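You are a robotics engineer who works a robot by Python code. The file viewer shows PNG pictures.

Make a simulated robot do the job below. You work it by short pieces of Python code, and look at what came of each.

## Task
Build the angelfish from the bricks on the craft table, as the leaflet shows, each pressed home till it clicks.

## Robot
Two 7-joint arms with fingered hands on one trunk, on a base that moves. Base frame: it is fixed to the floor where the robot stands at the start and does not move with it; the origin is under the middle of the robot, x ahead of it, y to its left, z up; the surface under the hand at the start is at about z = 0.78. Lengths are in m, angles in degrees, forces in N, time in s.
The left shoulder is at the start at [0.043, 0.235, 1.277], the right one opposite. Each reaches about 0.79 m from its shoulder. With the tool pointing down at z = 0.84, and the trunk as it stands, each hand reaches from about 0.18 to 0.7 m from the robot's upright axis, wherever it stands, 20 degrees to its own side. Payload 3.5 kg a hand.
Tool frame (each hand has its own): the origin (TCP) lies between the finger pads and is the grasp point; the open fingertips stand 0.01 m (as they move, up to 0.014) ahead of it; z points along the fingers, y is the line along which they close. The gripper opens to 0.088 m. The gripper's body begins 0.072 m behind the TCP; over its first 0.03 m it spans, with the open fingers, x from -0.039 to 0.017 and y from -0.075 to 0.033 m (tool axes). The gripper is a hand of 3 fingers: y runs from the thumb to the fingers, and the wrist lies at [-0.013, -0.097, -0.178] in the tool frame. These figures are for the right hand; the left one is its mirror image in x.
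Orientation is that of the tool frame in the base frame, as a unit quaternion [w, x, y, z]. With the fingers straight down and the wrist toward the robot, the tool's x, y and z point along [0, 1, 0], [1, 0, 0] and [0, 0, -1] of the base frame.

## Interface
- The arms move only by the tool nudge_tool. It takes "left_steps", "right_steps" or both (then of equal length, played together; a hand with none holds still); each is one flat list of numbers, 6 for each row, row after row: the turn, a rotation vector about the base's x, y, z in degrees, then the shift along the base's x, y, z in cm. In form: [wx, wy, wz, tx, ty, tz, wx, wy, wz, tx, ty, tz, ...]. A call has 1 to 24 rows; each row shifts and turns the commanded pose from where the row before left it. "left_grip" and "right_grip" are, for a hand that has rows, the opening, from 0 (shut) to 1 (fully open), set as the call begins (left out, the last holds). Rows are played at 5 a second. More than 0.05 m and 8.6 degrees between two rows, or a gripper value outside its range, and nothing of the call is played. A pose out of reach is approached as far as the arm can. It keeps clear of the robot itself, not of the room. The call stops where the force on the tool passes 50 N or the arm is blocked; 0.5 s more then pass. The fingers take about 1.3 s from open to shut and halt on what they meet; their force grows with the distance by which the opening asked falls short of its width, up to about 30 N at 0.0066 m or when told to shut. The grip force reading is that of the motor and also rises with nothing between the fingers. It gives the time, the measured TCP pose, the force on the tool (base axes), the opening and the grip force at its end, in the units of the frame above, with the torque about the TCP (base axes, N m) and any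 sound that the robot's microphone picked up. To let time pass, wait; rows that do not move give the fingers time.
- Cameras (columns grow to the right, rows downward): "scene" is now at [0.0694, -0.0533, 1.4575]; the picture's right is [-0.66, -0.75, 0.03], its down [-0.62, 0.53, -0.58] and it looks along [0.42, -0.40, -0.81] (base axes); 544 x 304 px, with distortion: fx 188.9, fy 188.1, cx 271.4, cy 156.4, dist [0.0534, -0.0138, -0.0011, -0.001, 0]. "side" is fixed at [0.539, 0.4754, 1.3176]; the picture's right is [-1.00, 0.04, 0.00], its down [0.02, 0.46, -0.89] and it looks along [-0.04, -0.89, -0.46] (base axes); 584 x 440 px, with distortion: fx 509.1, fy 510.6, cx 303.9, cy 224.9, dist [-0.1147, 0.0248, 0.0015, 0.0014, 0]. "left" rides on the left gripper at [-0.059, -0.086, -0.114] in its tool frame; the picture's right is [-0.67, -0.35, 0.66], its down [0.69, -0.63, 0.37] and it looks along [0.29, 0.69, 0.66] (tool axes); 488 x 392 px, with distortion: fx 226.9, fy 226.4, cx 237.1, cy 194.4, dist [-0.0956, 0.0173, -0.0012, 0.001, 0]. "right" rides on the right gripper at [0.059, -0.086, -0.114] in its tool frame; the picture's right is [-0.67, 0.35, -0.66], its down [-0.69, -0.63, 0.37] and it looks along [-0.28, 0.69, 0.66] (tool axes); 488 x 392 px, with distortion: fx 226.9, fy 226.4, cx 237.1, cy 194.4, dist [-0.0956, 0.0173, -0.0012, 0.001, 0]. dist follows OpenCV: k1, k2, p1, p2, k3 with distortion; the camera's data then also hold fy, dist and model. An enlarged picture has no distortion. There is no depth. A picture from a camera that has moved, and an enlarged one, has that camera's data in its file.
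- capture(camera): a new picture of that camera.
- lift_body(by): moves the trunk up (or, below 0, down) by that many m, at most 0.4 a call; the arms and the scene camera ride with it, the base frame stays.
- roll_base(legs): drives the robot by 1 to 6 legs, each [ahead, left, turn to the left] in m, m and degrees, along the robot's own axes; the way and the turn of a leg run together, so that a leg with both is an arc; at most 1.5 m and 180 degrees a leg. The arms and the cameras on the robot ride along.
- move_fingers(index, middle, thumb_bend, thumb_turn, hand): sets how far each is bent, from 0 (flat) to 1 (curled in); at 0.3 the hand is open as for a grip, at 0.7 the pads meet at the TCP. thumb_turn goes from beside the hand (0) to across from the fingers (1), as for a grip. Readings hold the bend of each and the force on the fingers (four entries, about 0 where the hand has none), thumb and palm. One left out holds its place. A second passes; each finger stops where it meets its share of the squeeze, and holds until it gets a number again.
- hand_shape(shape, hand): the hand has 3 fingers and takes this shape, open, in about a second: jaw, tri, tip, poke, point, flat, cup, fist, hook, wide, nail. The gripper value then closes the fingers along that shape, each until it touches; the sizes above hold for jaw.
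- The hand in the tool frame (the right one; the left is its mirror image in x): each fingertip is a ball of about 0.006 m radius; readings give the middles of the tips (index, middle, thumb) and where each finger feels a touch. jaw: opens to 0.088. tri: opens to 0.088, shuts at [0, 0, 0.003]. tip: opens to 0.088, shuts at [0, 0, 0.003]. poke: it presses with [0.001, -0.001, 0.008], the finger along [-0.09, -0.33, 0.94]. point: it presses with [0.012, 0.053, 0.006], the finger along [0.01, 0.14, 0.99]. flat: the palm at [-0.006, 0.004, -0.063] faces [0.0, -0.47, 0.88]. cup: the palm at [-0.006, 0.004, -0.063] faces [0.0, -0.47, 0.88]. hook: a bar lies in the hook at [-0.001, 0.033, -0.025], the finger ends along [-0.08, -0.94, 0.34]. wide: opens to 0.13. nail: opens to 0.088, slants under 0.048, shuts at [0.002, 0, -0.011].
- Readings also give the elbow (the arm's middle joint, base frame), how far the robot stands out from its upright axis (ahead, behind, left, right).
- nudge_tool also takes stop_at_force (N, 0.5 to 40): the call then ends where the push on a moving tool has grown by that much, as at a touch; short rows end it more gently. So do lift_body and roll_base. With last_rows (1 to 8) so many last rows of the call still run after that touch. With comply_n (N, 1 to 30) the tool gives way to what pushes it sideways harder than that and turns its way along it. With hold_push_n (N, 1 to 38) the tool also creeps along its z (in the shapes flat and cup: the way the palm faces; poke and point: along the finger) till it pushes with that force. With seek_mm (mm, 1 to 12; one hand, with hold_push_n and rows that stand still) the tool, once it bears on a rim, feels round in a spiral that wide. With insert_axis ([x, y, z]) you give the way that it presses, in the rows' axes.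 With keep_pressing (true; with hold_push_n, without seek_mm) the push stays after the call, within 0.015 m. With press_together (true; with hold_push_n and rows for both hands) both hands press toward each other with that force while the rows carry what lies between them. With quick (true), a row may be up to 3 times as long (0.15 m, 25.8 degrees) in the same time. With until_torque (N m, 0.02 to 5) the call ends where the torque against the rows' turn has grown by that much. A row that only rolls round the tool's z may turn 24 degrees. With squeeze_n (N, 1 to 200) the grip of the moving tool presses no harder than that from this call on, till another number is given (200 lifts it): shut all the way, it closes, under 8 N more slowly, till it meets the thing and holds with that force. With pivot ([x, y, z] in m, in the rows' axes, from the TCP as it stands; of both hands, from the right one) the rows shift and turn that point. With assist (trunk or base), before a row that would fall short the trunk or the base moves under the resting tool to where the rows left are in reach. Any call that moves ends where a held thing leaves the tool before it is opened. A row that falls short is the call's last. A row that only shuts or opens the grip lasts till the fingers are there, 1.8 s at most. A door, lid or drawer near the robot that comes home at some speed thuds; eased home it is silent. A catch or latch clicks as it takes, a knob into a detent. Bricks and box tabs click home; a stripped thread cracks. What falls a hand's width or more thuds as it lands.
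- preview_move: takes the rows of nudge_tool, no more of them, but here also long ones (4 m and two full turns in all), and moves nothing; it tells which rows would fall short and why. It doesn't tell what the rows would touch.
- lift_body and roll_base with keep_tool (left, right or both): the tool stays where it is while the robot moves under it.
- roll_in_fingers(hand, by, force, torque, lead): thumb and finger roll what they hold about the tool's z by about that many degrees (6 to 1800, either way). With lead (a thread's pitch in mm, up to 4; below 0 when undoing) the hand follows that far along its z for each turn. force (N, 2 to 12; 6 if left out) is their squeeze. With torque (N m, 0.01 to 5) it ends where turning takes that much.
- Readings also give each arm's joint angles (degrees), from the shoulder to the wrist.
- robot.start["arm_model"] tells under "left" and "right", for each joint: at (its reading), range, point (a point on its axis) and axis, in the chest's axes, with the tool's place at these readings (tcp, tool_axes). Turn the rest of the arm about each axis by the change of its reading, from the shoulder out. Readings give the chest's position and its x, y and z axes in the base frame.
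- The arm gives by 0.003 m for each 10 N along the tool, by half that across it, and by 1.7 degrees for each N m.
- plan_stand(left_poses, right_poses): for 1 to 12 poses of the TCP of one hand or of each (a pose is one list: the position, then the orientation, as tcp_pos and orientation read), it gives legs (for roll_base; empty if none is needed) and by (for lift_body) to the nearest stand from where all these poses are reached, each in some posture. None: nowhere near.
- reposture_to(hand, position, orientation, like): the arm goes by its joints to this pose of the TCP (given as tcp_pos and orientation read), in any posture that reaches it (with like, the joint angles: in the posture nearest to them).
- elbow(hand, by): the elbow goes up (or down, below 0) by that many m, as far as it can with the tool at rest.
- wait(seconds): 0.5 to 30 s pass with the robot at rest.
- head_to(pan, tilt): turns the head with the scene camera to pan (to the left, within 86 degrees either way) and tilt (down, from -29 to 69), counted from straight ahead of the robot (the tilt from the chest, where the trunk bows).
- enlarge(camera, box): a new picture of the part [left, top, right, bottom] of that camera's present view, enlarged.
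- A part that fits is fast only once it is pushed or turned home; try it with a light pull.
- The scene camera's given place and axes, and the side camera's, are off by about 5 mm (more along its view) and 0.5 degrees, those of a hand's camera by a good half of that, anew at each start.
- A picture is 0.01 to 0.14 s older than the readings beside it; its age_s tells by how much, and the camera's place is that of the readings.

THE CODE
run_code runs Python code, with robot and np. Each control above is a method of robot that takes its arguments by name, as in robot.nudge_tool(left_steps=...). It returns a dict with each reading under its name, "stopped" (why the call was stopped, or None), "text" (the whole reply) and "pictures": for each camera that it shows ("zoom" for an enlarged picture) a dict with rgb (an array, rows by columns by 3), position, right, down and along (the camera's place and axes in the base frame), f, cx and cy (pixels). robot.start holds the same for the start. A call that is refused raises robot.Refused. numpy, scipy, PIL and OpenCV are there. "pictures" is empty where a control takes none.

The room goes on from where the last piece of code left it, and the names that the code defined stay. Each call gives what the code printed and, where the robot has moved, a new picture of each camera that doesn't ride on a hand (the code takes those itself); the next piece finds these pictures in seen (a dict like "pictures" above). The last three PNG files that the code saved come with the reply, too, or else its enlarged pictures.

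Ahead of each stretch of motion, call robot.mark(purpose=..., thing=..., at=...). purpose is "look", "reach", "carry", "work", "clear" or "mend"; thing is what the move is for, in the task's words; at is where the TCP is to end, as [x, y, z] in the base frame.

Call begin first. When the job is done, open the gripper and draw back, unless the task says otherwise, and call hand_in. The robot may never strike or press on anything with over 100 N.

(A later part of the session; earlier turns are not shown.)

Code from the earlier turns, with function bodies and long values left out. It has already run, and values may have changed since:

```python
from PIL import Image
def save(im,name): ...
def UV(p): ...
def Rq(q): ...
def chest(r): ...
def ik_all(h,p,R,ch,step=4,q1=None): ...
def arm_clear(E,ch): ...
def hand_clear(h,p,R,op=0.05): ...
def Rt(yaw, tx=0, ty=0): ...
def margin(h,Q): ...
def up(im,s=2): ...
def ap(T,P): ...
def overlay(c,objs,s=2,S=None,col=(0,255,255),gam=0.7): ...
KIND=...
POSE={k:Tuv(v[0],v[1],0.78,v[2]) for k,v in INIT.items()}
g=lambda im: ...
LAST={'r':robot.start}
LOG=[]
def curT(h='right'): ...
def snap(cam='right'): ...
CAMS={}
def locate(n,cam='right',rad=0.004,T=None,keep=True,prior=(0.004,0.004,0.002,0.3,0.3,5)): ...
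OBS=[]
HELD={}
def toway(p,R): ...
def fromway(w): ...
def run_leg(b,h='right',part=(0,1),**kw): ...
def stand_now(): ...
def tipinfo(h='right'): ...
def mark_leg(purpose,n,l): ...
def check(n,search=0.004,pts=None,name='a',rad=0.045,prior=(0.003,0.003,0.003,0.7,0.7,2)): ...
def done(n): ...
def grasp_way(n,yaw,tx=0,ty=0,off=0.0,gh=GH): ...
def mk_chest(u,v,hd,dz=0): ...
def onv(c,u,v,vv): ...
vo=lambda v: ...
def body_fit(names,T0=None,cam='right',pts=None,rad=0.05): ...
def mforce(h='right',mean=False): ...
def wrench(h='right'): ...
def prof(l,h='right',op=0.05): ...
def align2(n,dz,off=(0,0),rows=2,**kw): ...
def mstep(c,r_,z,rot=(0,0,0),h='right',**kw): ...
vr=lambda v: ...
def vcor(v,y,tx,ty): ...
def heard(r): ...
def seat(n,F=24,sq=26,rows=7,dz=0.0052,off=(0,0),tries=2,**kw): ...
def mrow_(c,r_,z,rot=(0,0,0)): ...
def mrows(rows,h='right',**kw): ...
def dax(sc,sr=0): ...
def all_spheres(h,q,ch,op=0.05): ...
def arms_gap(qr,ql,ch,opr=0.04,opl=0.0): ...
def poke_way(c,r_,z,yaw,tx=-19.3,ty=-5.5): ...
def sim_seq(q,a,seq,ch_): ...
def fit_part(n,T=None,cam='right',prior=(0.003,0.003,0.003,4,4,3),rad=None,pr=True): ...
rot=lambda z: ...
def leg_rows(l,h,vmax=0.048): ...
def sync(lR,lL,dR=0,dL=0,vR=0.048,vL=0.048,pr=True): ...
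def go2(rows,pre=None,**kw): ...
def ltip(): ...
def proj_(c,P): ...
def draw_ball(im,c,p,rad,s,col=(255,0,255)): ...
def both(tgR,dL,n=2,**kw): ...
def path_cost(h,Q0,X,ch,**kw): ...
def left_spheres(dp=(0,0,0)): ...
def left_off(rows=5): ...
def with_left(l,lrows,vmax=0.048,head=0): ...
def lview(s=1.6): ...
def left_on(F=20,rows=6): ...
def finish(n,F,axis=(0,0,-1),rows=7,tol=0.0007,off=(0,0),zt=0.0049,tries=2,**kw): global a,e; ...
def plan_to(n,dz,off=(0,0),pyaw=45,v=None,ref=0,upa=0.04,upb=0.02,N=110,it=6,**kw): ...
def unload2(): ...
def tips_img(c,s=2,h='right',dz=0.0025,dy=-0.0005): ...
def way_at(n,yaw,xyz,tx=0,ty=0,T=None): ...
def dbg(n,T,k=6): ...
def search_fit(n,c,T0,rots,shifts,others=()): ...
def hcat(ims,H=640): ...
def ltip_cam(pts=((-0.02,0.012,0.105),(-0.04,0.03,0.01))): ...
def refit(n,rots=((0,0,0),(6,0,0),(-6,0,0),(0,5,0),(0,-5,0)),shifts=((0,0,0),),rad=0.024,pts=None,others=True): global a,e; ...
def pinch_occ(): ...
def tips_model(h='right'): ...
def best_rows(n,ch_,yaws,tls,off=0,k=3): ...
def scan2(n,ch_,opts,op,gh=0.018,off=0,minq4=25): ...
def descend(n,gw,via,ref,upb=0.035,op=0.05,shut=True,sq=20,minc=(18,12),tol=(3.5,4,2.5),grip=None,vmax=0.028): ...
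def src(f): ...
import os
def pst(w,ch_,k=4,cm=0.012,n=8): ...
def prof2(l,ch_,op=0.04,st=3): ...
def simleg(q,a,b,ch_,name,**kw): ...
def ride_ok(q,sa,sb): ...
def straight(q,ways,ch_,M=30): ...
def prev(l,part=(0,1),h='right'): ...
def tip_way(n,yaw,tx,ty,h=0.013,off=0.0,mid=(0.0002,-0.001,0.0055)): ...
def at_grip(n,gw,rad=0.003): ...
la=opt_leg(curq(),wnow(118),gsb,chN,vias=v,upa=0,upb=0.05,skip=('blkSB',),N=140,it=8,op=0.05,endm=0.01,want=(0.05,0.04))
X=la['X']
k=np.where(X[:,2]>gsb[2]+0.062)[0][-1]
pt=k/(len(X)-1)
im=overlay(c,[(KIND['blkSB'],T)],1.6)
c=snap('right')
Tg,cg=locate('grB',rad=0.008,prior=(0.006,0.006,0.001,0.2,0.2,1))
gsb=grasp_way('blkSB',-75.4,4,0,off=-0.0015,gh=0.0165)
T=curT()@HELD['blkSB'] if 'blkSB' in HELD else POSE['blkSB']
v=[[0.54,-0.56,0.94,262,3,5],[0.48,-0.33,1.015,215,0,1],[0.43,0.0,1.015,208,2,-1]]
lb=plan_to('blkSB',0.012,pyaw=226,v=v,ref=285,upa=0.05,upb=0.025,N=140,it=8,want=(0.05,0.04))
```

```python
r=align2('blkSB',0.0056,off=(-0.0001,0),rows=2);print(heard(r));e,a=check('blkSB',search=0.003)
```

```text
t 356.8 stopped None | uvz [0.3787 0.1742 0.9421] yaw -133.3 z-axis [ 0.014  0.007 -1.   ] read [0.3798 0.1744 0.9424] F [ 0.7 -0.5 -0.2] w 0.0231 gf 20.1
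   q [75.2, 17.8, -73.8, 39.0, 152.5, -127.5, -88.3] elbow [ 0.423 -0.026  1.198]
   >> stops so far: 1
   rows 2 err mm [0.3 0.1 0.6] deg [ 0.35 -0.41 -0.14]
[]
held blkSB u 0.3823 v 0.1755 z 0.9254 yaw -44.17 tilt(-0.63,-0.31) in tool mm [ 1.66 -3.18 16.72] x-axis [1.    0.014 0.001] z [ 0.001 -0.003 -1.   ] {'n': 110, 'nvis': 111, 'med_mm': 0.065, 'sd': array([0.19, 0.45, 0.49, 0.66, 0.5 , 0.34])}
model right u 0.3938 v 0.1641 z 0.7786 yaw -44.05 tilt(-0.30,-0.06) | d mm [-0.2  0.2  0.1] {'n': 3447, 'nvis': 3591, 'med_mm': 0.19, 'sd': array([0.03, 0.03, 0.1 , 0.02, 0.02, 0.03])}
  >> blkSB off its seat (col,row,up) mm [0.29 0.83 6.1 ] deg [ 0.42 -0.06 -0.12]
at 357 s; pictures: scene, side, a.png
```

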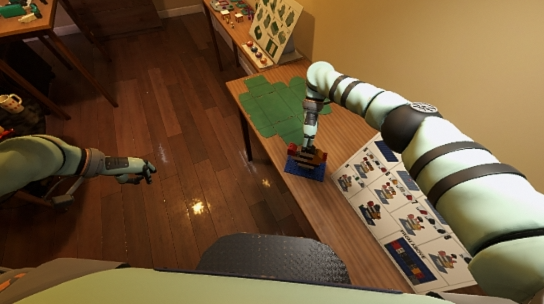

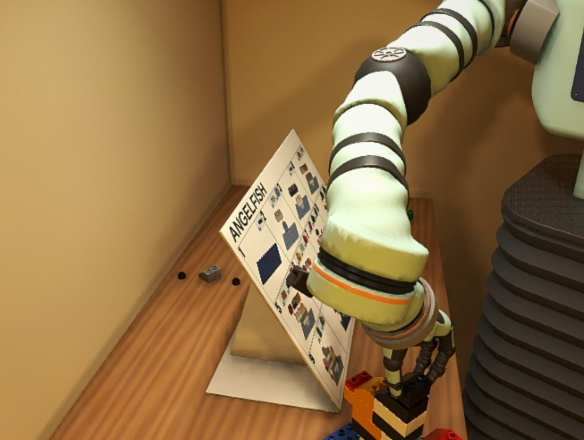

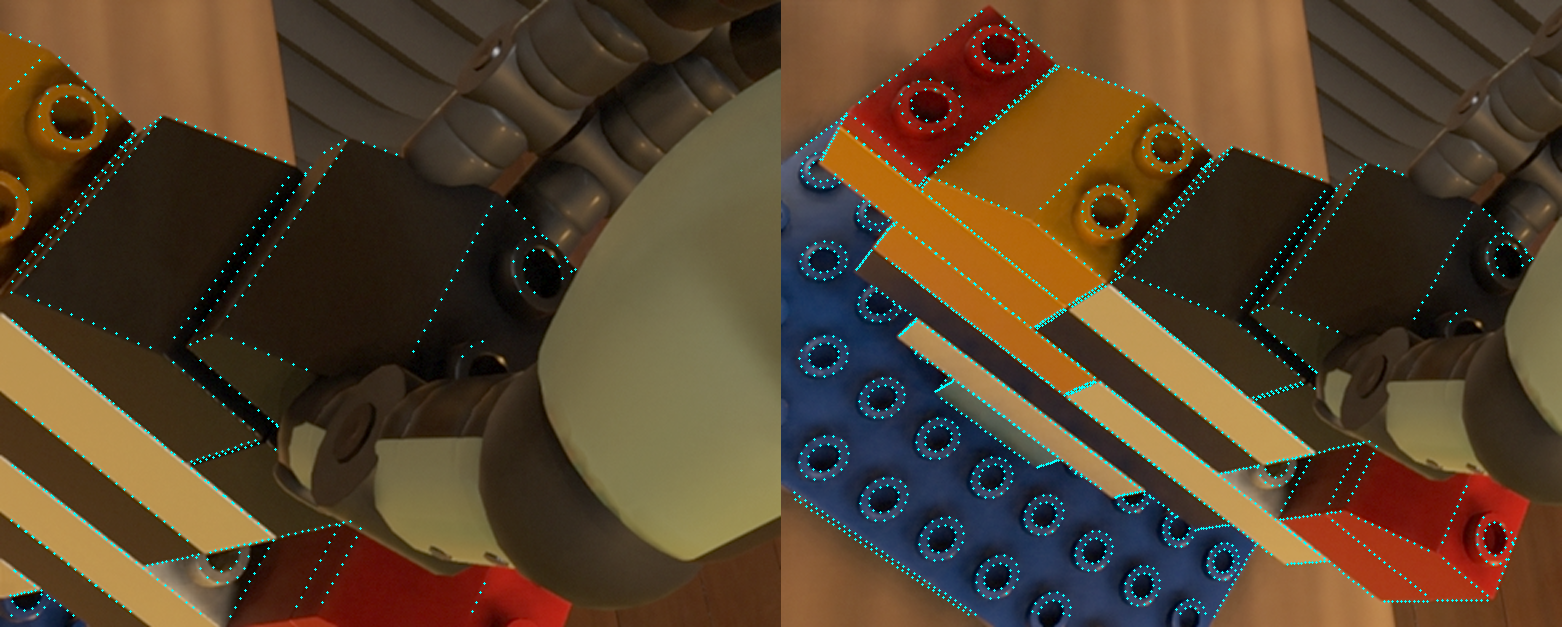

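```python
ok=finish('blkSB',18,dax(0.09,0),off=(-0.0001,0),zt=0.005,tol=0.0006);print(ok)
```

```text
t 357.2 stopped None | uvz [0.3774 0.1744 0.9405] yaw -133.3 z-axis [ 0.013  0.008 -1.   ] read [0.3773 0.1744 0.9404] F [ 0.8 -0.3  0.2] w 0.0231 gf 19.8
   q [75.0, 17.7, -73.8, 39.0, 152.2, -127.3, -88.4] elbow [ 0.422 -0.026  1.195]
   >> stops so far: 1
held blkSB u 0.3811 v 0.1756 z 0.9238 yaw -44.05 tilt(-1.07,-0.03) in tool mm [ 1.79 -3.19 16.73] x-axis [ 1.     0.014 -0.01 ] z [-0.01  -0.001 -1.   ] {'n': 107, 'nvis': 110, 'med_mm': 0.07, 'sd': array([0.19, 0.46, 0.51, 0.69, 0.52, 0.36])}
model right u 0.3932 v 0.1647 z 0.7786 yaw -43.94 tilt(-0.21,-0.07) | d mm [-0.6  0.6 -0. ] {'n': 3438, 'nvis': 3573, 'med_mm': 0.189, 'sd': array([0.03, 0.03, 0.1 , 0.02, 0.02, 0.03])}
  >> blkSB off its seat (col,row,up) mm [ 0.   -0.06  4.48] deg [ 0.56 -0.64 -0.1 ]
t 358.8 stopped None | uvz [0.3779 0.1731 0.9351] yaw -133.4 z-axis [ 0.011  0.003 -1.   ] read [0.3775 0.1735 0.9346] F [-0.6  0.2 17.8] w 0.0238 gf 20.0
   q [74.7, 15.9, -73.5, 35.1, 151.7, -128.1, -90.1] elbow [ 0.411 -0.025  1.19 ]
   >> heard: click | stops so far: 1
   t 358.8 tips [[0.0054, 0.0174, 0.0031], [-0.0093, 0.0168, 0.0033], [-0.0006, -0.0216, 0.0018]] ff [13.5, 8.3, 0.0, 0.1, 21.0, 0.1] w 0.0238 gf 20.0
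   mean [-0.46, 0.89, 12.17] torque [0.02, -0.06, -0.01]
   on model F(col,row,z) [  0.6   0.3 -17.8] line at neck joints (col,row) mm [array([-11.5,   1.3]), array([-10.9,   1.6])]
held blkSB u 0.3817 v 0.1748 z 0.9202 yaw -43.86 tilt(-0.77,0.57) in tool mm [ 1.47 -3.63 15.  ] x-axis [ 1.     0.008 -0.011] z [-0.011 -0.007 -1.   ] {'n': 107, 'nvis': 109, 'med_mm': 0.087, 'sd': array([0.19, 0.5 , 0.53, 0.72, 0.59, 0.37])}
model right u 0.3930 v 0.1633 z 0.7790 yaw -44.23 tilt(-0.22,0.03) | d mm [-0.3 -1.4  0.4] {'n': 3392, 'nvis': 3527, 'med_mm': 0.199, 'sd': array([0.03, 0.03, 0.1 , 0.02, 0.02, 0.03])}
  >> blkSB off its seat (col,row,up) mm [0.33 0.63 0.44] deg [-0.01 -0.78  0.37]
HEARD ['heard: click']
True
at 359 s; pictures: scene, side, a.png
```

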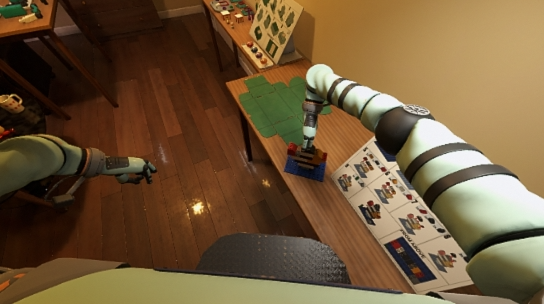

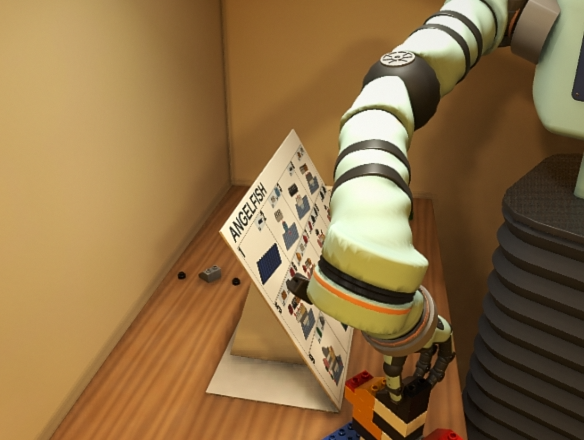

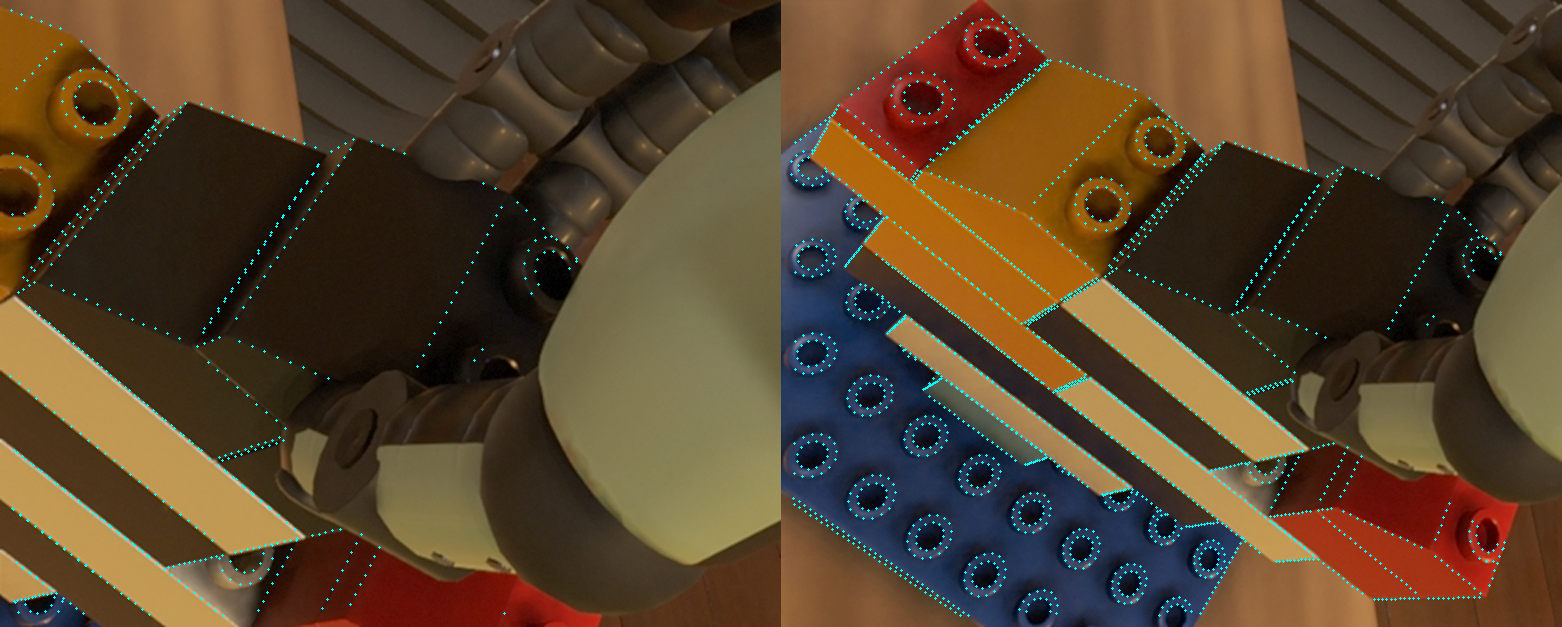

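```python
done('blkSB')
for d in LOG:
    if 248<d['time_s']<279:
        w=toway(np.array(d['right_tcp_pos']),Rq(d['right_orientation']))
        print(d['time_s'],w.round(4)[2:],d['right_shape'],(np.array(d['right_fingertips'])*1000).round(1).tolist(),d['right_finger forces'],d['right_gripper_width'],d['right_grip_force'],np.round(d['right_force'],1),d['right_bend'])
print([k for k in CAMS.keys() if 248<k[1]<279]);print(len(os.listdir('pics')),sorted(os.listdir('pics'))[-5:])
print([(o[0],i) for i,o in enumerate(OBS) if o[0]=='redP'])
```

```text
249.2 [ 0.8196 24.7967  0.1941  0.4306] jaw [[5.5, 28.5, 3.3], [-9.4, 29.3, 3.3], [-0.5, -28.5, 2.3]] [0.0, 0.1, 0.1, 0.1, 0.1, 0.0] 0.0447 0.1 [ 0.1 -0.3  0.1] [0.5, 0.49, 0.5, 1.0]
250.3 [ 0.7917 24.886   0.161   0.019 ] jaw [[5.5, 28.5, 3.3], [-9.4, 29.3, 3.3], [-0.5, -28.5, 2.3]] [0.0, 0.0, 0.0, 0.0, 0.0, 0.0] 0.0447 0.1 [ 0.1 -0.7  0.1] [0.5, 0.49, 0.5, 1.0]
250.9 [ 0.7904 24.796   0.0899 -0.071 ] jaw [[5.3, 28.7, 3.4], [-9.4, 29.3, 3.3], [-0.5, -28.5, 2.3]] [0.3, 1.3, 0.1, 0.0, 0.0, 0.1] 0.045 0.1 [0.3 0.2 1.1] [0.5, 0.5, 0.5, 1.0]
251.8 [ 0.7907 24.796   0.1609  0.0189] jaw [[4.7, 21.4, 3.1], [-8.8, 20.3, 3.2], [0.6, -21.5, 2.9]] [2.5, 0.7, 0.0, 0.0, 1.0, 0.0] 0.0302 0.1 [0.5 0.4 3.5] [0.56, 0.57, 0.56, 1.0]
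252.7 [ 0.7928 24.796   0.1609  0.0189] jaw [[5.5, 14.9, 1.7], [-9.4, 16.7, 1.9], [-0.4, -15.1, 1.1]] [7.9, 4.9, 0.1, 0.1, 12.8, 0.0] 0.0262 6.1 [-0.4 -0.5 10.1] [0.63, 0.61, 0.58, 1.0]
253.6 [ 0.7957 24.886   0.      0.    ] jaw [[5.4, 14.7, 3.6], [-9.5, 16.7, 4.0], [-0.4, -15.1, 1.1]] [3.7, 3.2, 0.0, 0.0, 11.0, 0.1] 0.0223 11.7 [-0.8 -0.3 -0.5] [0.62, 0.6, 0.6, 1.0]
254.7 [ 0.8023 24.9569  0.      0.    ] jaw [[5.1, 9.8, 2.7], [-8.8, 10.6, 3.9], [-0.3, -9.0, 2.1]] [0.1, 0.1, 0.0, 0.1, 0.1, 0.1] 0.0072 0.1 [-0.8 -0.4  0. ] [0.66, 0.66, 0.67, 1.0]
255.7 [ 0.8127 24.9569  0.      0.    ] jaw [[5.1, 3.5, 4.1], [-8.9, 1.6, 3.4], [-0.4, -0.6, 1.2]] [0.0, 0.0, 0.0, 0.1, 0.0, 0.0] 0.0 12.0 [-0.3 -0.7  0.3] [0.7, 0.71, 0.7, 1.0]
256.6 [ 0.8126 24.9569  0.      0.    ] nail [[1.3, 46.1, 3.4], [-7.1, -3.7, -37.8], [-0.1, -46.1, 2.7]] [0.0, 0.1, 0.1, 0.1, 0.0, 0.0] 0.08 0.0 [-0.4 -0.9  0. ] [0.32, 0.92, 0.33, 0.98]
258.2 [ 0.801  31.1907  0.0659  0.0938] nail [[0.2, 24.2, -11.1], [-6.9, -3.3, -40.1], [1.7, -24.0, -12.5]] [0.0, 0.1, 0.0, 0.0, 0.0, 0.0] 0.039 0.0 [0.3 0.4 0.5] [0.62, 0.94, 0.39, 1.0]
259.3 [ 0.7791 31.6038 -0.1596 -0.0284] nail [[1.3, 25.9, -9.9], [-6.9, -3.3, -40.1], [0.9, -26.3, -11.5]] [0.0, 0.0, 0.0, 0.1, 0.0, 0.0] 0.04 0.0 [-0.5  1.1  0.3] [0.59, 0.93, 0.39, 1.0]
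260.2 [ 0.7764 31.7632 -0.2536  0.0368] nail [[1.3, 25.9, -9.9], [-6.9, -3.3, -40.1], [0.9, -26.3, -11.5]] [0.3, 0.0, 0.1, 0.0, 0.0, 0.1] 0.04 0.1 [0.9 0.5 0.6] [0.59, 0.93, 0.39, 1.0]
261.2 [ 0.7759 31.763  -0.3476  0.1022] nail [[0.7, 26.2, -10.8], [-6.9, -3.3, -40.1], [0.9, -26.3, -11.5]] [2.9, 0.0, 0.0, 0.0, 0.3, 0.0] 0.0403 0.0 [-0.1  0.   3.5] [0.6, 0.93, 0.39, 1.0]
262.8 [ 0.7757 31.7632 -0.2536  0.0368] nail [[1.7, 18.6, -11.1], [-6.7, -4.0, -45.6], [0.9, -21.0, -12.3]] [7.1, 0.0, 0.0, 0.0, 5.3, 0.1] 0.0272 4.5 [ 1.1 -0.4  2.7] [0.7, 0.97, 0.5, 1.0]
263.5 [ 0.7835 31.7632 -0.0941  0.0654] nail [[1.7, 18.6, -11.1], [-7.1, -2.4, -48.1], [2.4, -20.5, -10.7]] [4.4, 0.0, 0.0, 0.0, 4.5, 0.1] 0.0273 5.1 [0.1 0.  0. ] [0.7, 1.0, 0.5, 1.0]
264.5 [ 0.7834 31.7632 -0.0941  0.0654] nail [[1.7, 18.6, -11.1], [-7.1, -2.4, -48.1], [2.4, -20.5, -10.7]] [4.4, 0.0, 0.0, 0.0, 4.5, 0.0] 0.0273 5.2 [ 0.1 -0.4  0.3] [0.7, 1.0, 0.5, 1.0]
268.6 [ 0.8961 46.489   6.7952  4.6191] nail [[2.0, 17.8, -10.2], [-7.1, -2.4, -48.1], [0.9, -20.6, -11.5]] [4.8, 0.1, 0.0, 0.1, 4.7, 0.0] 0.0237 5.1 [-0.3  0.2  0.3] [0.7, 1.0, 0.5, 1.0]
270.0 [ 0.8931 45.3164  1.4316 22.774 ] nail [[2.4, 9.1, -9.4], [-6.7, -3.1, -40.3], [1.8, -13.3, -10.8]] [0.0, 0.0, 0.1, 0.1, 0.1, 0.0] 0.0096 0.0 [ 0.1  0.  -0.1] [0.74, 0.93, 0.5, 1.0]
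271.4 [ 0.8966 46.1019 -0.1546  8.1048] nail [[3.3, 9.0, -9.2], [-6.7, -3.1, -40.3], [1.9, -8.7, -12.1]] [0.0, 0.1, 0.0, 0.0, 0.1, 0.0] 0.0042 0.2 [-0.7 -0.2 -0.3] [0.74, 0.93, 0.5, 1.0]
273.1 [ 0.8969 46.2032 -0.1618  8.1084] nail [[3.3, 9.0, -9.2], [-6.7, -3.1, -40.3], [1.9, -8.7, -12.1]] [0.1, 0.0, 0.0, 0.0, 0.0, 0.1] 0.0042 0.1 [0.3 1.  0. ] [0.74, 0.93, 0.5, 1.0]
273.6 [ 0.897  46.2032 -0.1618  8.1084] nail [[3.3, 9.0, -9.2], [-6.7, -3.1, -40.3], [1.9, -8.7, -12.1]] [0.0, 0.0, 0.0, 0.0, 0.1, 0.0] 0.0042 0.1 [0.1 0.2 0.3] [0.74, 0.93, 0.5, 1.0]
274.5 [ 0.897  46.2032 -0.1618  8.1084] nail [[3.3, 9.0, -9.2], [-6.7, -3.1, -40.3], [1.9, -8.7, -12.1]] [0.0, 0.0, 0.0, 0.0, 0.0, 0.1] 0.0042 0.1 [ 0.8  0.3 -0.3] [0.74, 0.93, 0.5, 1.0]
275.7 [ 0.897  46.2032 -0.1618  8.1084] nail [[3.3, 9.0, -9.2], [-6.7, -3.1, -40.3], [1.9, -8.7, -12.1]] [0.0, 0.0, 0.1, 0.0, 0.0, 0.0] 0.0042 0.1 [-0.6  0.3  0.2] [0.74, 0.93, 0.5, 1.0]
277.8 [ 0.887  46.2032 -0.1618  8.1084] nail [[3.5, 7.9, -10.3], [-6.7, -3.1, -40.3], [1.9, -8.7, -12.1]] [4.5, 0.1, 0.0, 0.1, 4.7, 0.0] 0.0049 0.0 [ 1.7 -1.6  9.3] [0.74, 0.93, 0.5, 1.0]
[('right', 249.2), ('side', 249.2), ('right', 250.3), ('side', 250.3), ('right', 250.9), ('right', 251.8), ('side', 251.8), ('right', 252.7), ('side', 252.7), ('right', 253.6), ('side', 253.6), ('scene', 253.6), ('right', 254.7), ('side', 254.7), ('scene', 254.7), ('right', 255.7), ('right', 256.6), ('side', 256.6), ('right', 258.2), ('side', 258.2), ('right', 259.3), ('right', 260.2), ('side', 260.2), ('right', 261.2), ('right', 262.8), ('side', 262.8), ('right', 263.5), ('side', 263.5), ('right', 264.5), ('side', 264.5), ('right', 268.6), ('left', 268.6), ('scene', 268.6), ('right', 270.0), ('left', 270.0), ('scene', 270.0), ('right', 271.4), ('scene', 271.4), ('left', 271.4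), ('left', 273.6), ('right', 273.6), ('left', 275.7), ('right', 275.7), ('right', 277.8)]
2120 ['997_zoom.png', '998_zoom.json', '998_zoom.png', '999_side.json', '999_side.png']
[('redP', 2), ('redP', 45), ('redP', 46), ('redP', 47), ('redP', 48), ('redP', 49), ('redP', 50)]
at 359 s; pictures: none, as the robot has not moved
```

```python
import json,glob
fl=sorted(glob.glob('pics/*.json'),key=lambda s:int(os.path.basename(s).split('_')[0]))
print(open(fl[-1]).read()[:600])
# find pictures by camera position equal to the stored snapshots
def near(t):
    p=CAMS[('right',t)]['position'];out=[]
    for f_1 in fl:
        j=json.load(open(f_1))
        if 'position' in j and np.linalg.norm(np.array(j['position'])-p)<0.0006: out.append(os.path.basename(f_1)[:-5])
    return out
for t in (252.7,253.6,255.7,258.2,260.2,261.2,262.8,263.5,264.5,268.6,270.0,273.6,275.7,277.8): print(t,near(t))
```

```text
{"position": [0.0599, -0.127, 1.4598], "right": [0.7865, -0.6176, -0.001], "down": [-0.5192, -0.6604, -0.5425], "along": [0.3343, 0.4272, -0.8401], "f": 188.9, "cx": 271.4, "cy": 156.4, "fy": 188.1, "dist": [0.0534, -0.0138, -0.0011, -0.001, 0], "model": "radial", "age_s": 0.042}
252.7 ['996_right', '997_zoom', '998_zoom']
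253.6 ['1003_right', '1004_zoom', '1005_zoom']
255.7 ['1021_right', '1023_right', '1024_zoom', '1025_zoom']
258.2 ['1030_right', '1031_zoom', '1032_zoom']
260.2 ['1040_right', '1041_zoom', '1042_zoom']
261.2 ['1047_right', '1049_right', '1050_zoom', '1051_zoom']
262.8 ['1047_right', '1049_right', '1050_zoom', '1051_zoom']
263.5 ['1056_right', '1057_zoom', '1058_zoom', '1063_right', '1064_zoom', '1065_zoom']
264.5 ['1056_right', '1057_zoom', '1058_zoom', '1063_right', '1064_zoom', '1065_zoom']
268.6 ['1070_right', '1071_zoom', '1072_zoom', '1073_zoom', '1078_zoom']
270.0 ['1085_right', '1086_zoom', '1087_zoom', '1088_zoom', '1092_zoom']
273.6 ['1110_right', '1117_right']
275.7 ['1110_right', '1117_right']
277.8 ['1120_right', '1121_zoom', '1122_zoom', '1123_zoom']
at 359 s; pictures: none, as the robot has not moved
```

```python
def ld(i): return np.array(Image.open(glob.glob('pics/%d_*.png'%i)[0]).convert('RGB'))
def sh(ids,cols=4,size=(480,380)):
    ims=[np.array(Image.fromarray(g(ld(i))).resize(size,Image.LANCZOS)) for i in ids]
    while len(ims)%cols: ims.append(np.zeros_like(ims[0]))
    return np.vstack([np.hstack(ims[i:i+cols]) for i in range(0,len(ims),cols)])
print([os.path.basename(glob.glob('pics/%d_*.png'%i)[0]) for i in range(1026,1125) if glob.glob('pics/%d_*.png'%i)])
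save(sh([1032,1034,1042,1044,1051,1053,1058,1060,1065,1067,1072,1075]),'a')
save(sh([1076,1077,1078,1080,1087,1090,1100,1101,1104,1105,1113,1114]),'b')
```

```text
['1026_side.png', '1027_zoom.png', '1028_side.png', '1030_right.png', '1031_zoom.png', '1032_zoom.png', '1033_side.png', '1034_zoom.png', '1035_scene.png', '1037_right.png', '1038_zoom.png', '1040_right.png', '1041_zoom.png', '1042_zoom.png', '1043_side.png', '1044_zoom.png', '1045_side.png', '1047_right.png', '1049_right.png', '1050_zoom.png', '1051_zoom.png', '1052_side.png', '1053_zoom.png', '1054_scene.png', '1056_right.png', '1057_zoom.png', '1058_zoom.png', '1059_side.png', '1060_zoom.png', '1061_side.png', '1063_right.png', '1064_zoom.png', '1065_zoom.png', '1066_side.png', '1067_zoom.png', '1068_side.png', '1070_right.png', '1071_zoom.png', '1072_zoom.png', '1073_zoom.png', '1074_left.png', '1075_zoom.png', '1076_left.png', '1077_side.png', '1078_zoom.png', '1079_scene.png', '1080_zoom.png', '1081_zoom.png', '1082_zoom.png', '1083_zoom.png', '1085_right.png', '1086_zoom.png', '1087_zoom.png', '1088_zoom.png', '1089_left.png', '1090_zoom.png', '1091_side.png', '1092_zoom.png', '1093_scene.png', '1094_zoom.png', '1096_right.png', '1097_zoom.png', '1098_zoom.png', '1099_zoom.png', '1100_scene.png', '1101_zoom.png', '1102_left.png', '1103_zoom.png', '1104_side.png', '1106_scene.png', '1108_left.png', '1109_zoom.png', '1110_right.png', '1111_side.png', '1113_scene.png', '1115_left.png', '1116_zoom.png', '1117_right.png', '1118_side.png', '1120_right.png', '1121_zoom.png', '1122_zoom.png', '1123_zoom.png', '1124_scene.png']
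Traceback (most recent call last):
  File "code234", line 8, in <module>
    save(sh([1076,1077,1078,1080,1087,1090,1100,1101,1104,1105,1113,1114]),'b')
         ~~^^^^^^^^^^^^^^^^^^^^^^^^^^^^^^^^^^^^^^^^^^^^^^^^^^^^^^^^^^^^^^^
  File "code234", line 3, in sh
    ims=[np.array(Image.fromarray(g(ld(i))).resize(size,Image.LANCZOS)) for i in ids]
                                    ~~^^^
  File "code234", line 1, in ld
    def ld(i): return np.array(Image.open(glob.glob('pics/%d_*.png'%i)[0]).convert('RGB'))
                                          ~~~~~~~~~~~~~~~~~~~~~~~~~~~~^^^
IndexError: list index out of range
at 359 s; pictures: a.png
```

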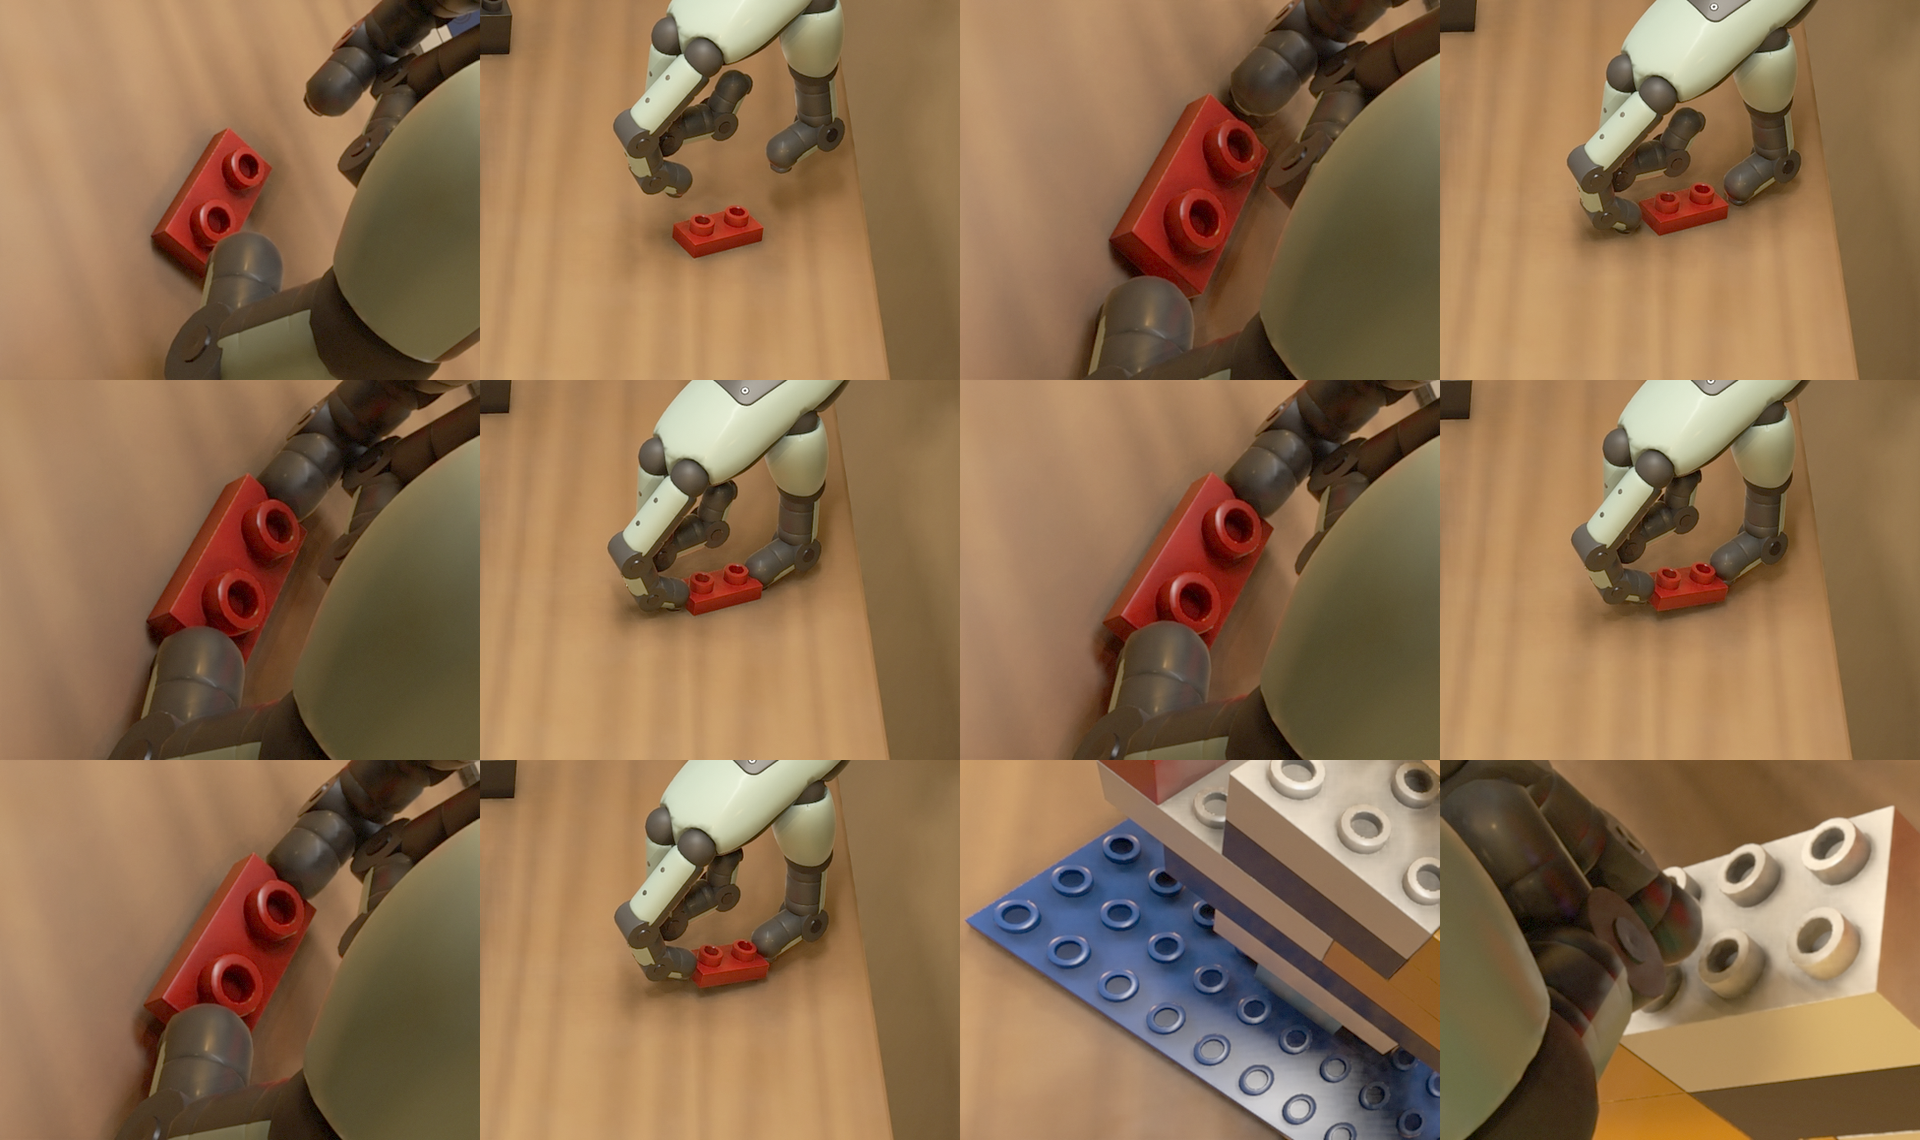

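```python
def cr(i,box,s=3): 
    im=g(ld(i));return up(im[box[1]:box[3],box[0]:box[2]],s)
print(ld(1044).shape)
save(np.vstack([np.hstack([cr(i,(140,140,460,320),3) for i in p]) for p in ((1034,1044),(1053,1067))]),'a')
save(sh([1071,1073,1078,1080,1081,1082,1083,1087,1094,1101,1103,1109]),'b')
```

```text
(443, 584, 3)
at 359 s; pictures: a.png, b.png
```

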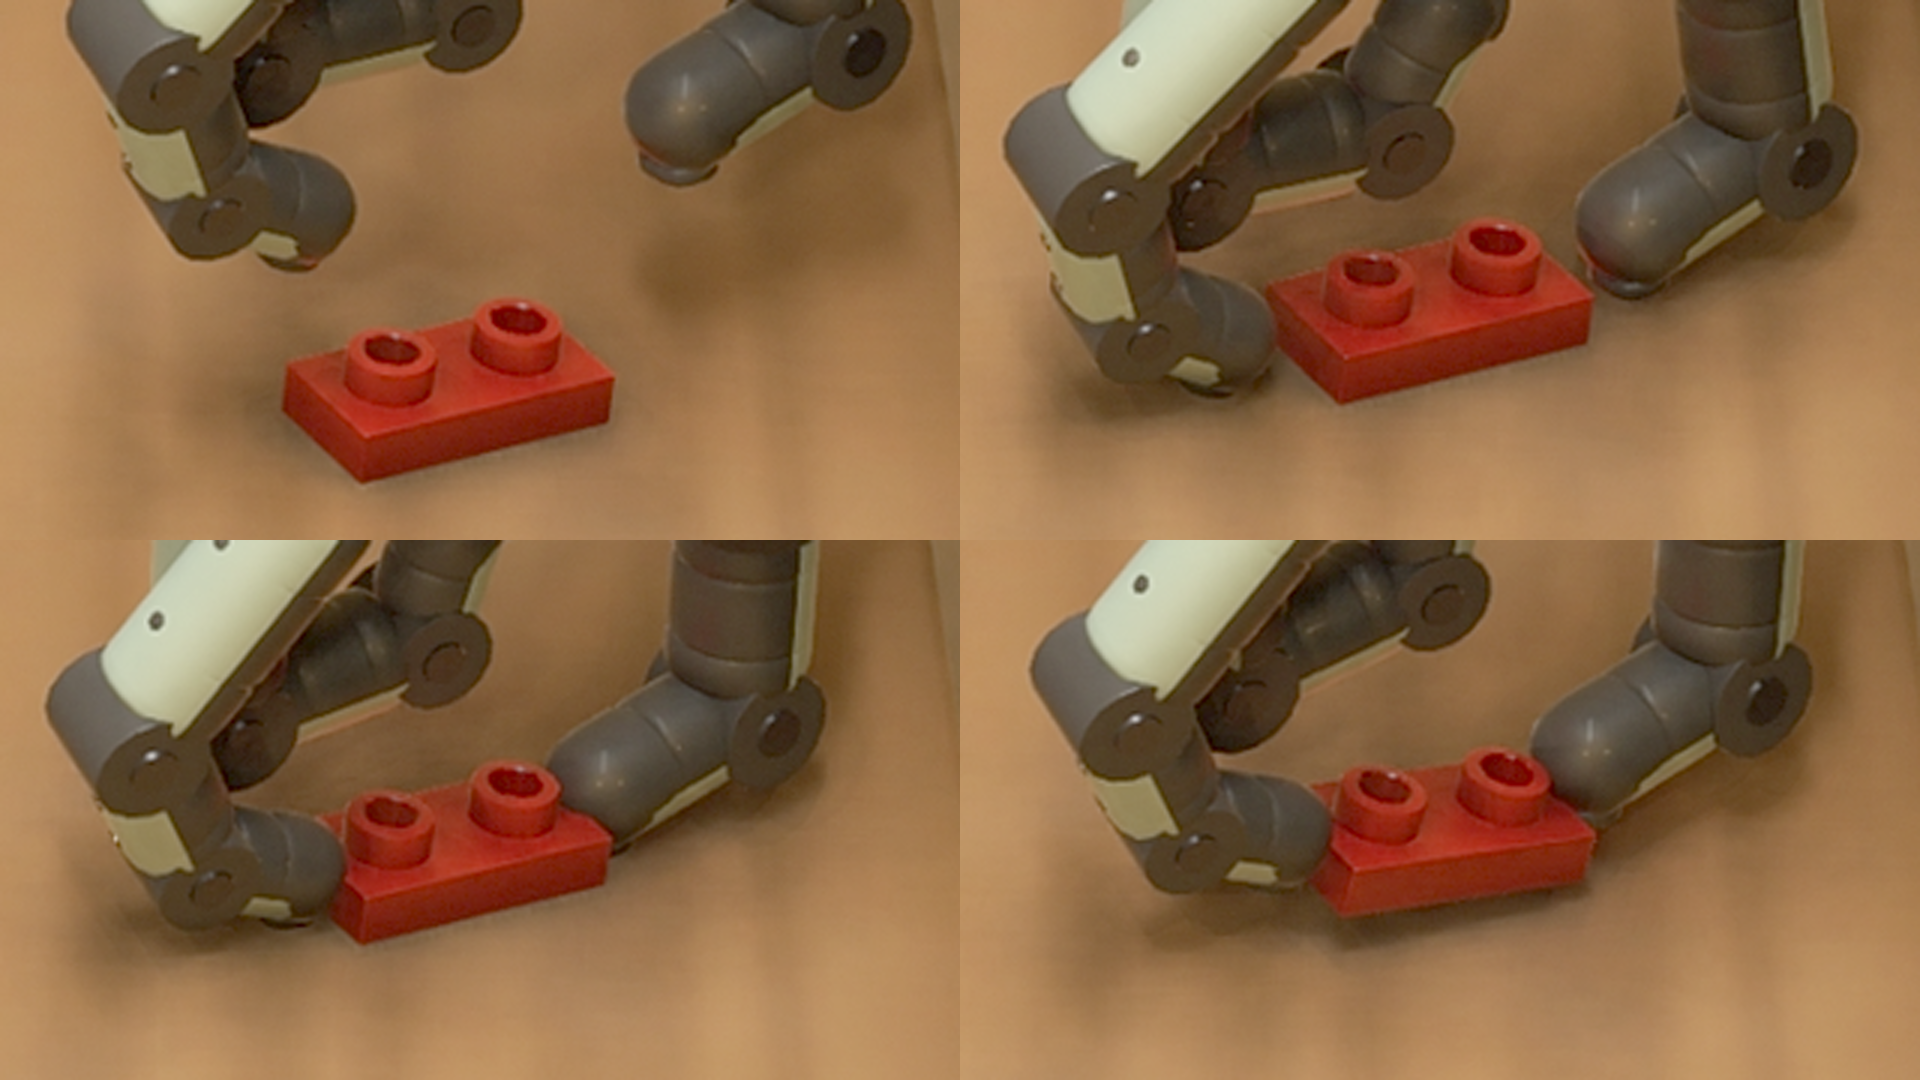

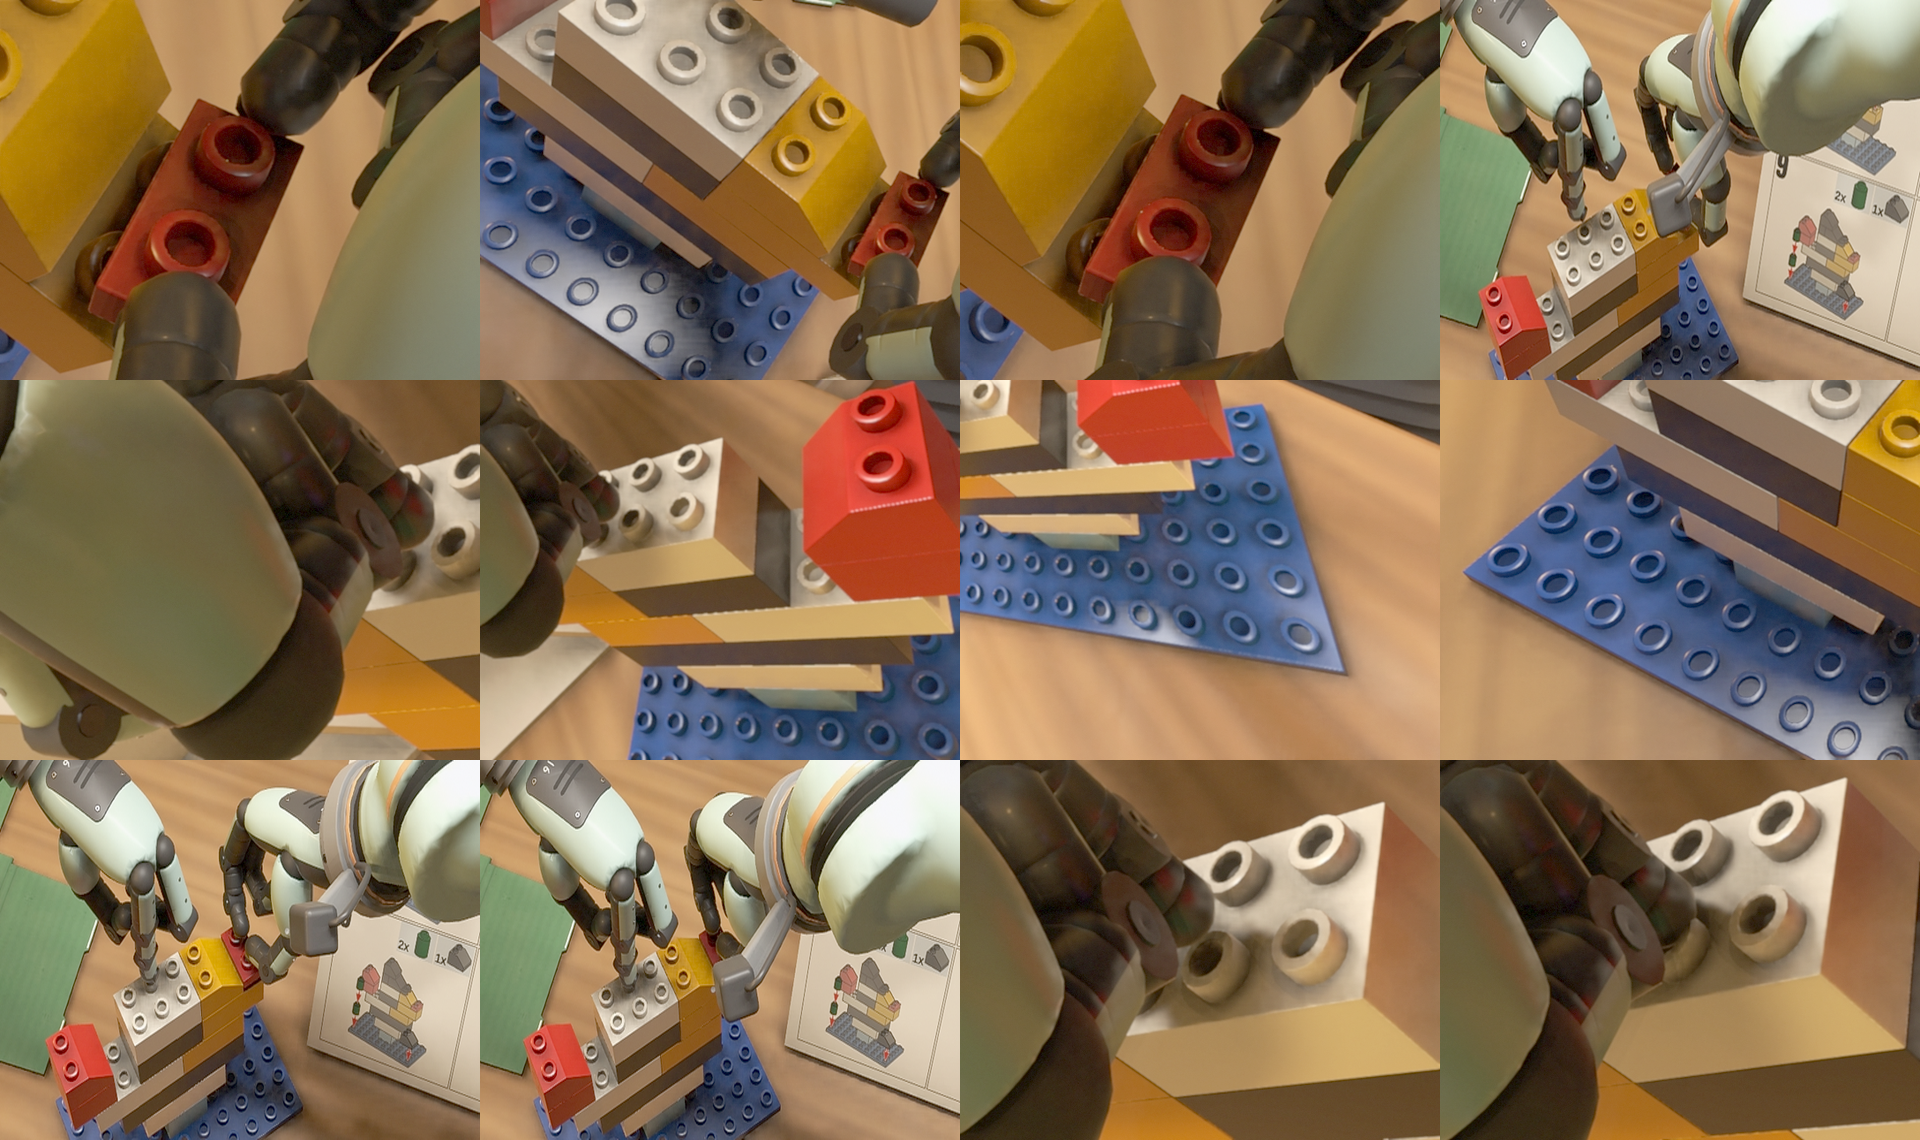

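```python
chN=chest(LAST['r']);print(stand_now())
def nail_way(n,yaw,tx=0,ty=0,h=0.0085,mid=(0.001,-0.001,-0.0032)):
    R=Rt(yaw,tx,ty);c=POSE[n][:3,3]+[0,0,h];return np.r_[UV(c-R@np.array(mid)),yaw,tx,ty]
for n,opts in (('rp1',[(y,0,ty) for y in (60,70,80,90) for ty in (-6,-12,-18)]),('rp2',[(y,0,ty) for y in (90,100,110,120,130) for ty in (0,5,10)])):
    for o in opts:
        w=nail_way(n,*o);hc=hand_clear('right',*fromway(w),op=0.035);Q,E=ik_all('right',*fromway(w),chN,step=4)
        if not len(Q): continue
        c_,s_=arm_clear(E,chN);m=margin('right',Q);ok=(m>12)&(s_>0.02)&(Q[:,3]>25)&(Q[:,2]<0)&(np.abs(Q[:,4])<100)
        if ok.any():
            k=np.where(ok,c_,-1).argmax();print(n,o,'fing',round(hc[:9].min()*1000),'body',round(hc[9:].min()*1000),'arm',round(c_[k]*1000),Q[k].round().astype(int))
```

```text
[ 0.0438 -0.1853 58.1812  0.0053]
rp1 (60, 0, -6) fing -1 body 9 arm 15 [  47   68 -127   45   57   32   46]
rp1 (60, 0, -12) fing 3 body 15 arm 15 [  51   69 -131   53  -87  -27 -142]
rp1 (60, 0, -18) fing 6 body 21 arm 10 [  47   72 -118   58  100   19   -5]
rp1 (70, 0, -6) fing 4 body 12 arm 13 [  43   65 -123   36   41   42   48]
rp1 (70, 0, -12) fing 8 body 19 arm 14 [  47   68 -127   46   59   34   31]
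rp1 (70, 0, -18) fing 11 body 25 arm 13 [  51   69 -133   53  -83  -31 -155]
rp1 (80, 0, -12) fing 14 body 15 arm 12 [  43   65 -124   37   42   44   34]
rp1 (80, 0, -18) fing 14 body 28 arm 12 [  47   68 -129   46  -99  -38 -144]
rp1 (90, 0, -18) fing 19 body 19 arm 10 [  43   65 -127   36   46   49   19]
rp2 (90, 0, 0) fing 35 body 25 arm 7 [  51   74 -130   64   41   46   24]
rp2 (90, 0, 5) fing 34 body 25 arm 13 [  51   71 -133   58   36   53   31]
rp2 (90, 0, 10) fing 34 body 26 arm 11 [  47   70 -128   50   25   60   39]
rp2 (100, 0, 0) fing 31 body 35 arm 14 [  51   72 -132   58   31   54   23]
rp2 (100, 0, 5) fing 30 body 34 arm 14 [  47   70 -125   51   19   59   32]
rp2 (100, 0, 10) fing 30 body 37 arm 10 [  47   65 -132   42   19   70   35]
rp2 (110, 0, 0) fing 26 body 41 arm 16 [  51   68 -134   51   24   62   19]
rp2 (110, 0, 5) fing 26 body 44 arm 13 [  47   66 -128   43   12   69   27]
rp2 (110, 0, 10) fing 26 body 43 arm 4 [  43   62 -124   32    3   79   33]
rp2 (120, 0, 0) fing 22 body 37 arm 14 [  47   67 -126   44    8   69   18]
rp2 (120, 0, 5) fing 23 body 42 arm 10 [  47   61 -134   34    9   80   20]
rp2 (130, 0, 0) fing 18 body 34 arm 12 [  47   63 -130   36    3   79   11]
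at 359 s; pictures: none, as the robot has not moved
```

```python
print(LAST['r']['trunk travel left (down, up)']);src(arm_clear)
def bestc(w,ch_):
    Q,E=ik_all('right',*fromway(w),ch_,step=3)
    if not len(Q): return None
    c_,s_=arm_clear(E,ch_);m=margin('right',Q);ok=(m>10)&(s_>0.02)&(Q[:,3]>22)&(Q[:,2]<0)
    if not ok.any(): return None
    k=np.where(ok,c_+0.0001*np.minimum(m,20),-1).argmax();return round(c_[k]*1000),Q[k].round().astype(int).tolist()
ws=[nail_way('rp1',78,0,-14),nail_way('rp2',105,0,0),grasp_way('grey',56,0,10,gh=0.0165),grasp_way('grey',56,0,25,gh=0.0165)]
for w in ws[2:]: print((hand_clear('right',*fromway(w),op=0.045)*1000).round())
for st in [(0.0438,-0.185,58.2,0.005),(0.055,-0.176,58,0),(0.055,-0.13,58,0),(0.055,-0.08,58,0),(0.06,-0.15,70,0),(0.06,-0.10,70,0),(0.055,-0.13,58,0.04)]:
    ch_=mk_chest(*st[:3],0);ch_=(ch_[0]+[0,0,st[3]],ch_[1]);print(st,[bestc(w,ch_) for w in ws])
```

```text
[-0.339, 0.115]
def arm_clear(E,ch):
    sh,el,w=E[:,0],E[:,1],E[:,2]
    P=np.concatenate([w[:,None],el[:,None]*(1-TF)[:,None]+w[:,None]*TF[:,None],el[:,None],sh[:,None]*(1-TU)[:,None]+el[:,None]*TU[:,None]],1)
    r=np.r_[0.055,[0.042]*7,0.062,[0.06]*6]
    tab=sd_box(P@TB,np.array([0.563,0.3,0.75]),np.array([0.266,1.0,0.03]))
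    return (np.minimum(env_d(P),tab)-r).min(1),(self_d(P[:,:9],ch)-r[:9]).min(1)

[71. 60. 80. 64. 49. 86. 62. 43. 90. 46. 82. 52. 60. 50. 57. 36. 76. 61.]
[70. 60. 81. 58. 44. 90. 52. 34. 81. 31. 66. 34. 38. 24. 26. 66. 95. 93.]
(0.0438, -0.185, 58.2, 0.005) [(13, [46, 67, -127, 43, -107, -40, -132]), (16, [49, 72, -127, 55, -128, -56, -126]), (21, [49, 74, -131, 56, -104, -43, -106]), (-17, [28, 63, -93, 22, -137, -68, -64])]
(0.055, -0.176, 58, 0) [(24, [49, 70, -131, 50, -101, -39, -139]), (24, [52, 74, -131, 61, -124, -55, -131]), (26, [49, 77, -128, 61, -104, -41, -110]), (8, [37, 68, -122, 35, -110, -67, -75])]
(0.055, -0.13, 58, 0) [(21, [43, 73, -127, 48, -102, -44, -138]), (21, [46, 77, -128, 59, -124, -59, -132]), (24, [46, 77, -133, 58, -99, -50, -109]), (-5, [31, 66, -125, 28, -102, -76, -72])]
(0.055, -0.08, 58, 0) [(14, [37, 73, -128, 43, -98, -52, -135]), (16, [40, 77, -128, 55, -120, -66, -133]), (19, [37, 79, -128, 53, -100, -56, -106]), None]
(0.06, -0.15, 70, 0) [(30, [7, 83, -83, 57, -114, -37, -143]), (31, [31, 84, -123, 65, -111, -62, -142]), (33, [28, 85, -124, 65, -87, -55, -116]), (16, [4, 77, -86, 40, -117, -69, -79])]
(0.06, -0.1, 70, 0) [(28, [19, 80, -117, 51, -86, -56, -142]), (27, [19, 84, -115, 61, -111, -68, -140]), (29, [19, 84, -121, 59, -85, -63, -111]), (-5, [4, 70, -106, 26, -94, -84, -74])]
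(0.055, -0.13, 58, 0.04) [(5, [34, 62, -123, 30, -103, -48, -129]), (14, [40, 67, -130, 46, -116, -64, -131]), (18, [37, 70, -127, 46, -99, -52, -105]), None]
at 359 s; pictures: none, as the robot has not moved
```

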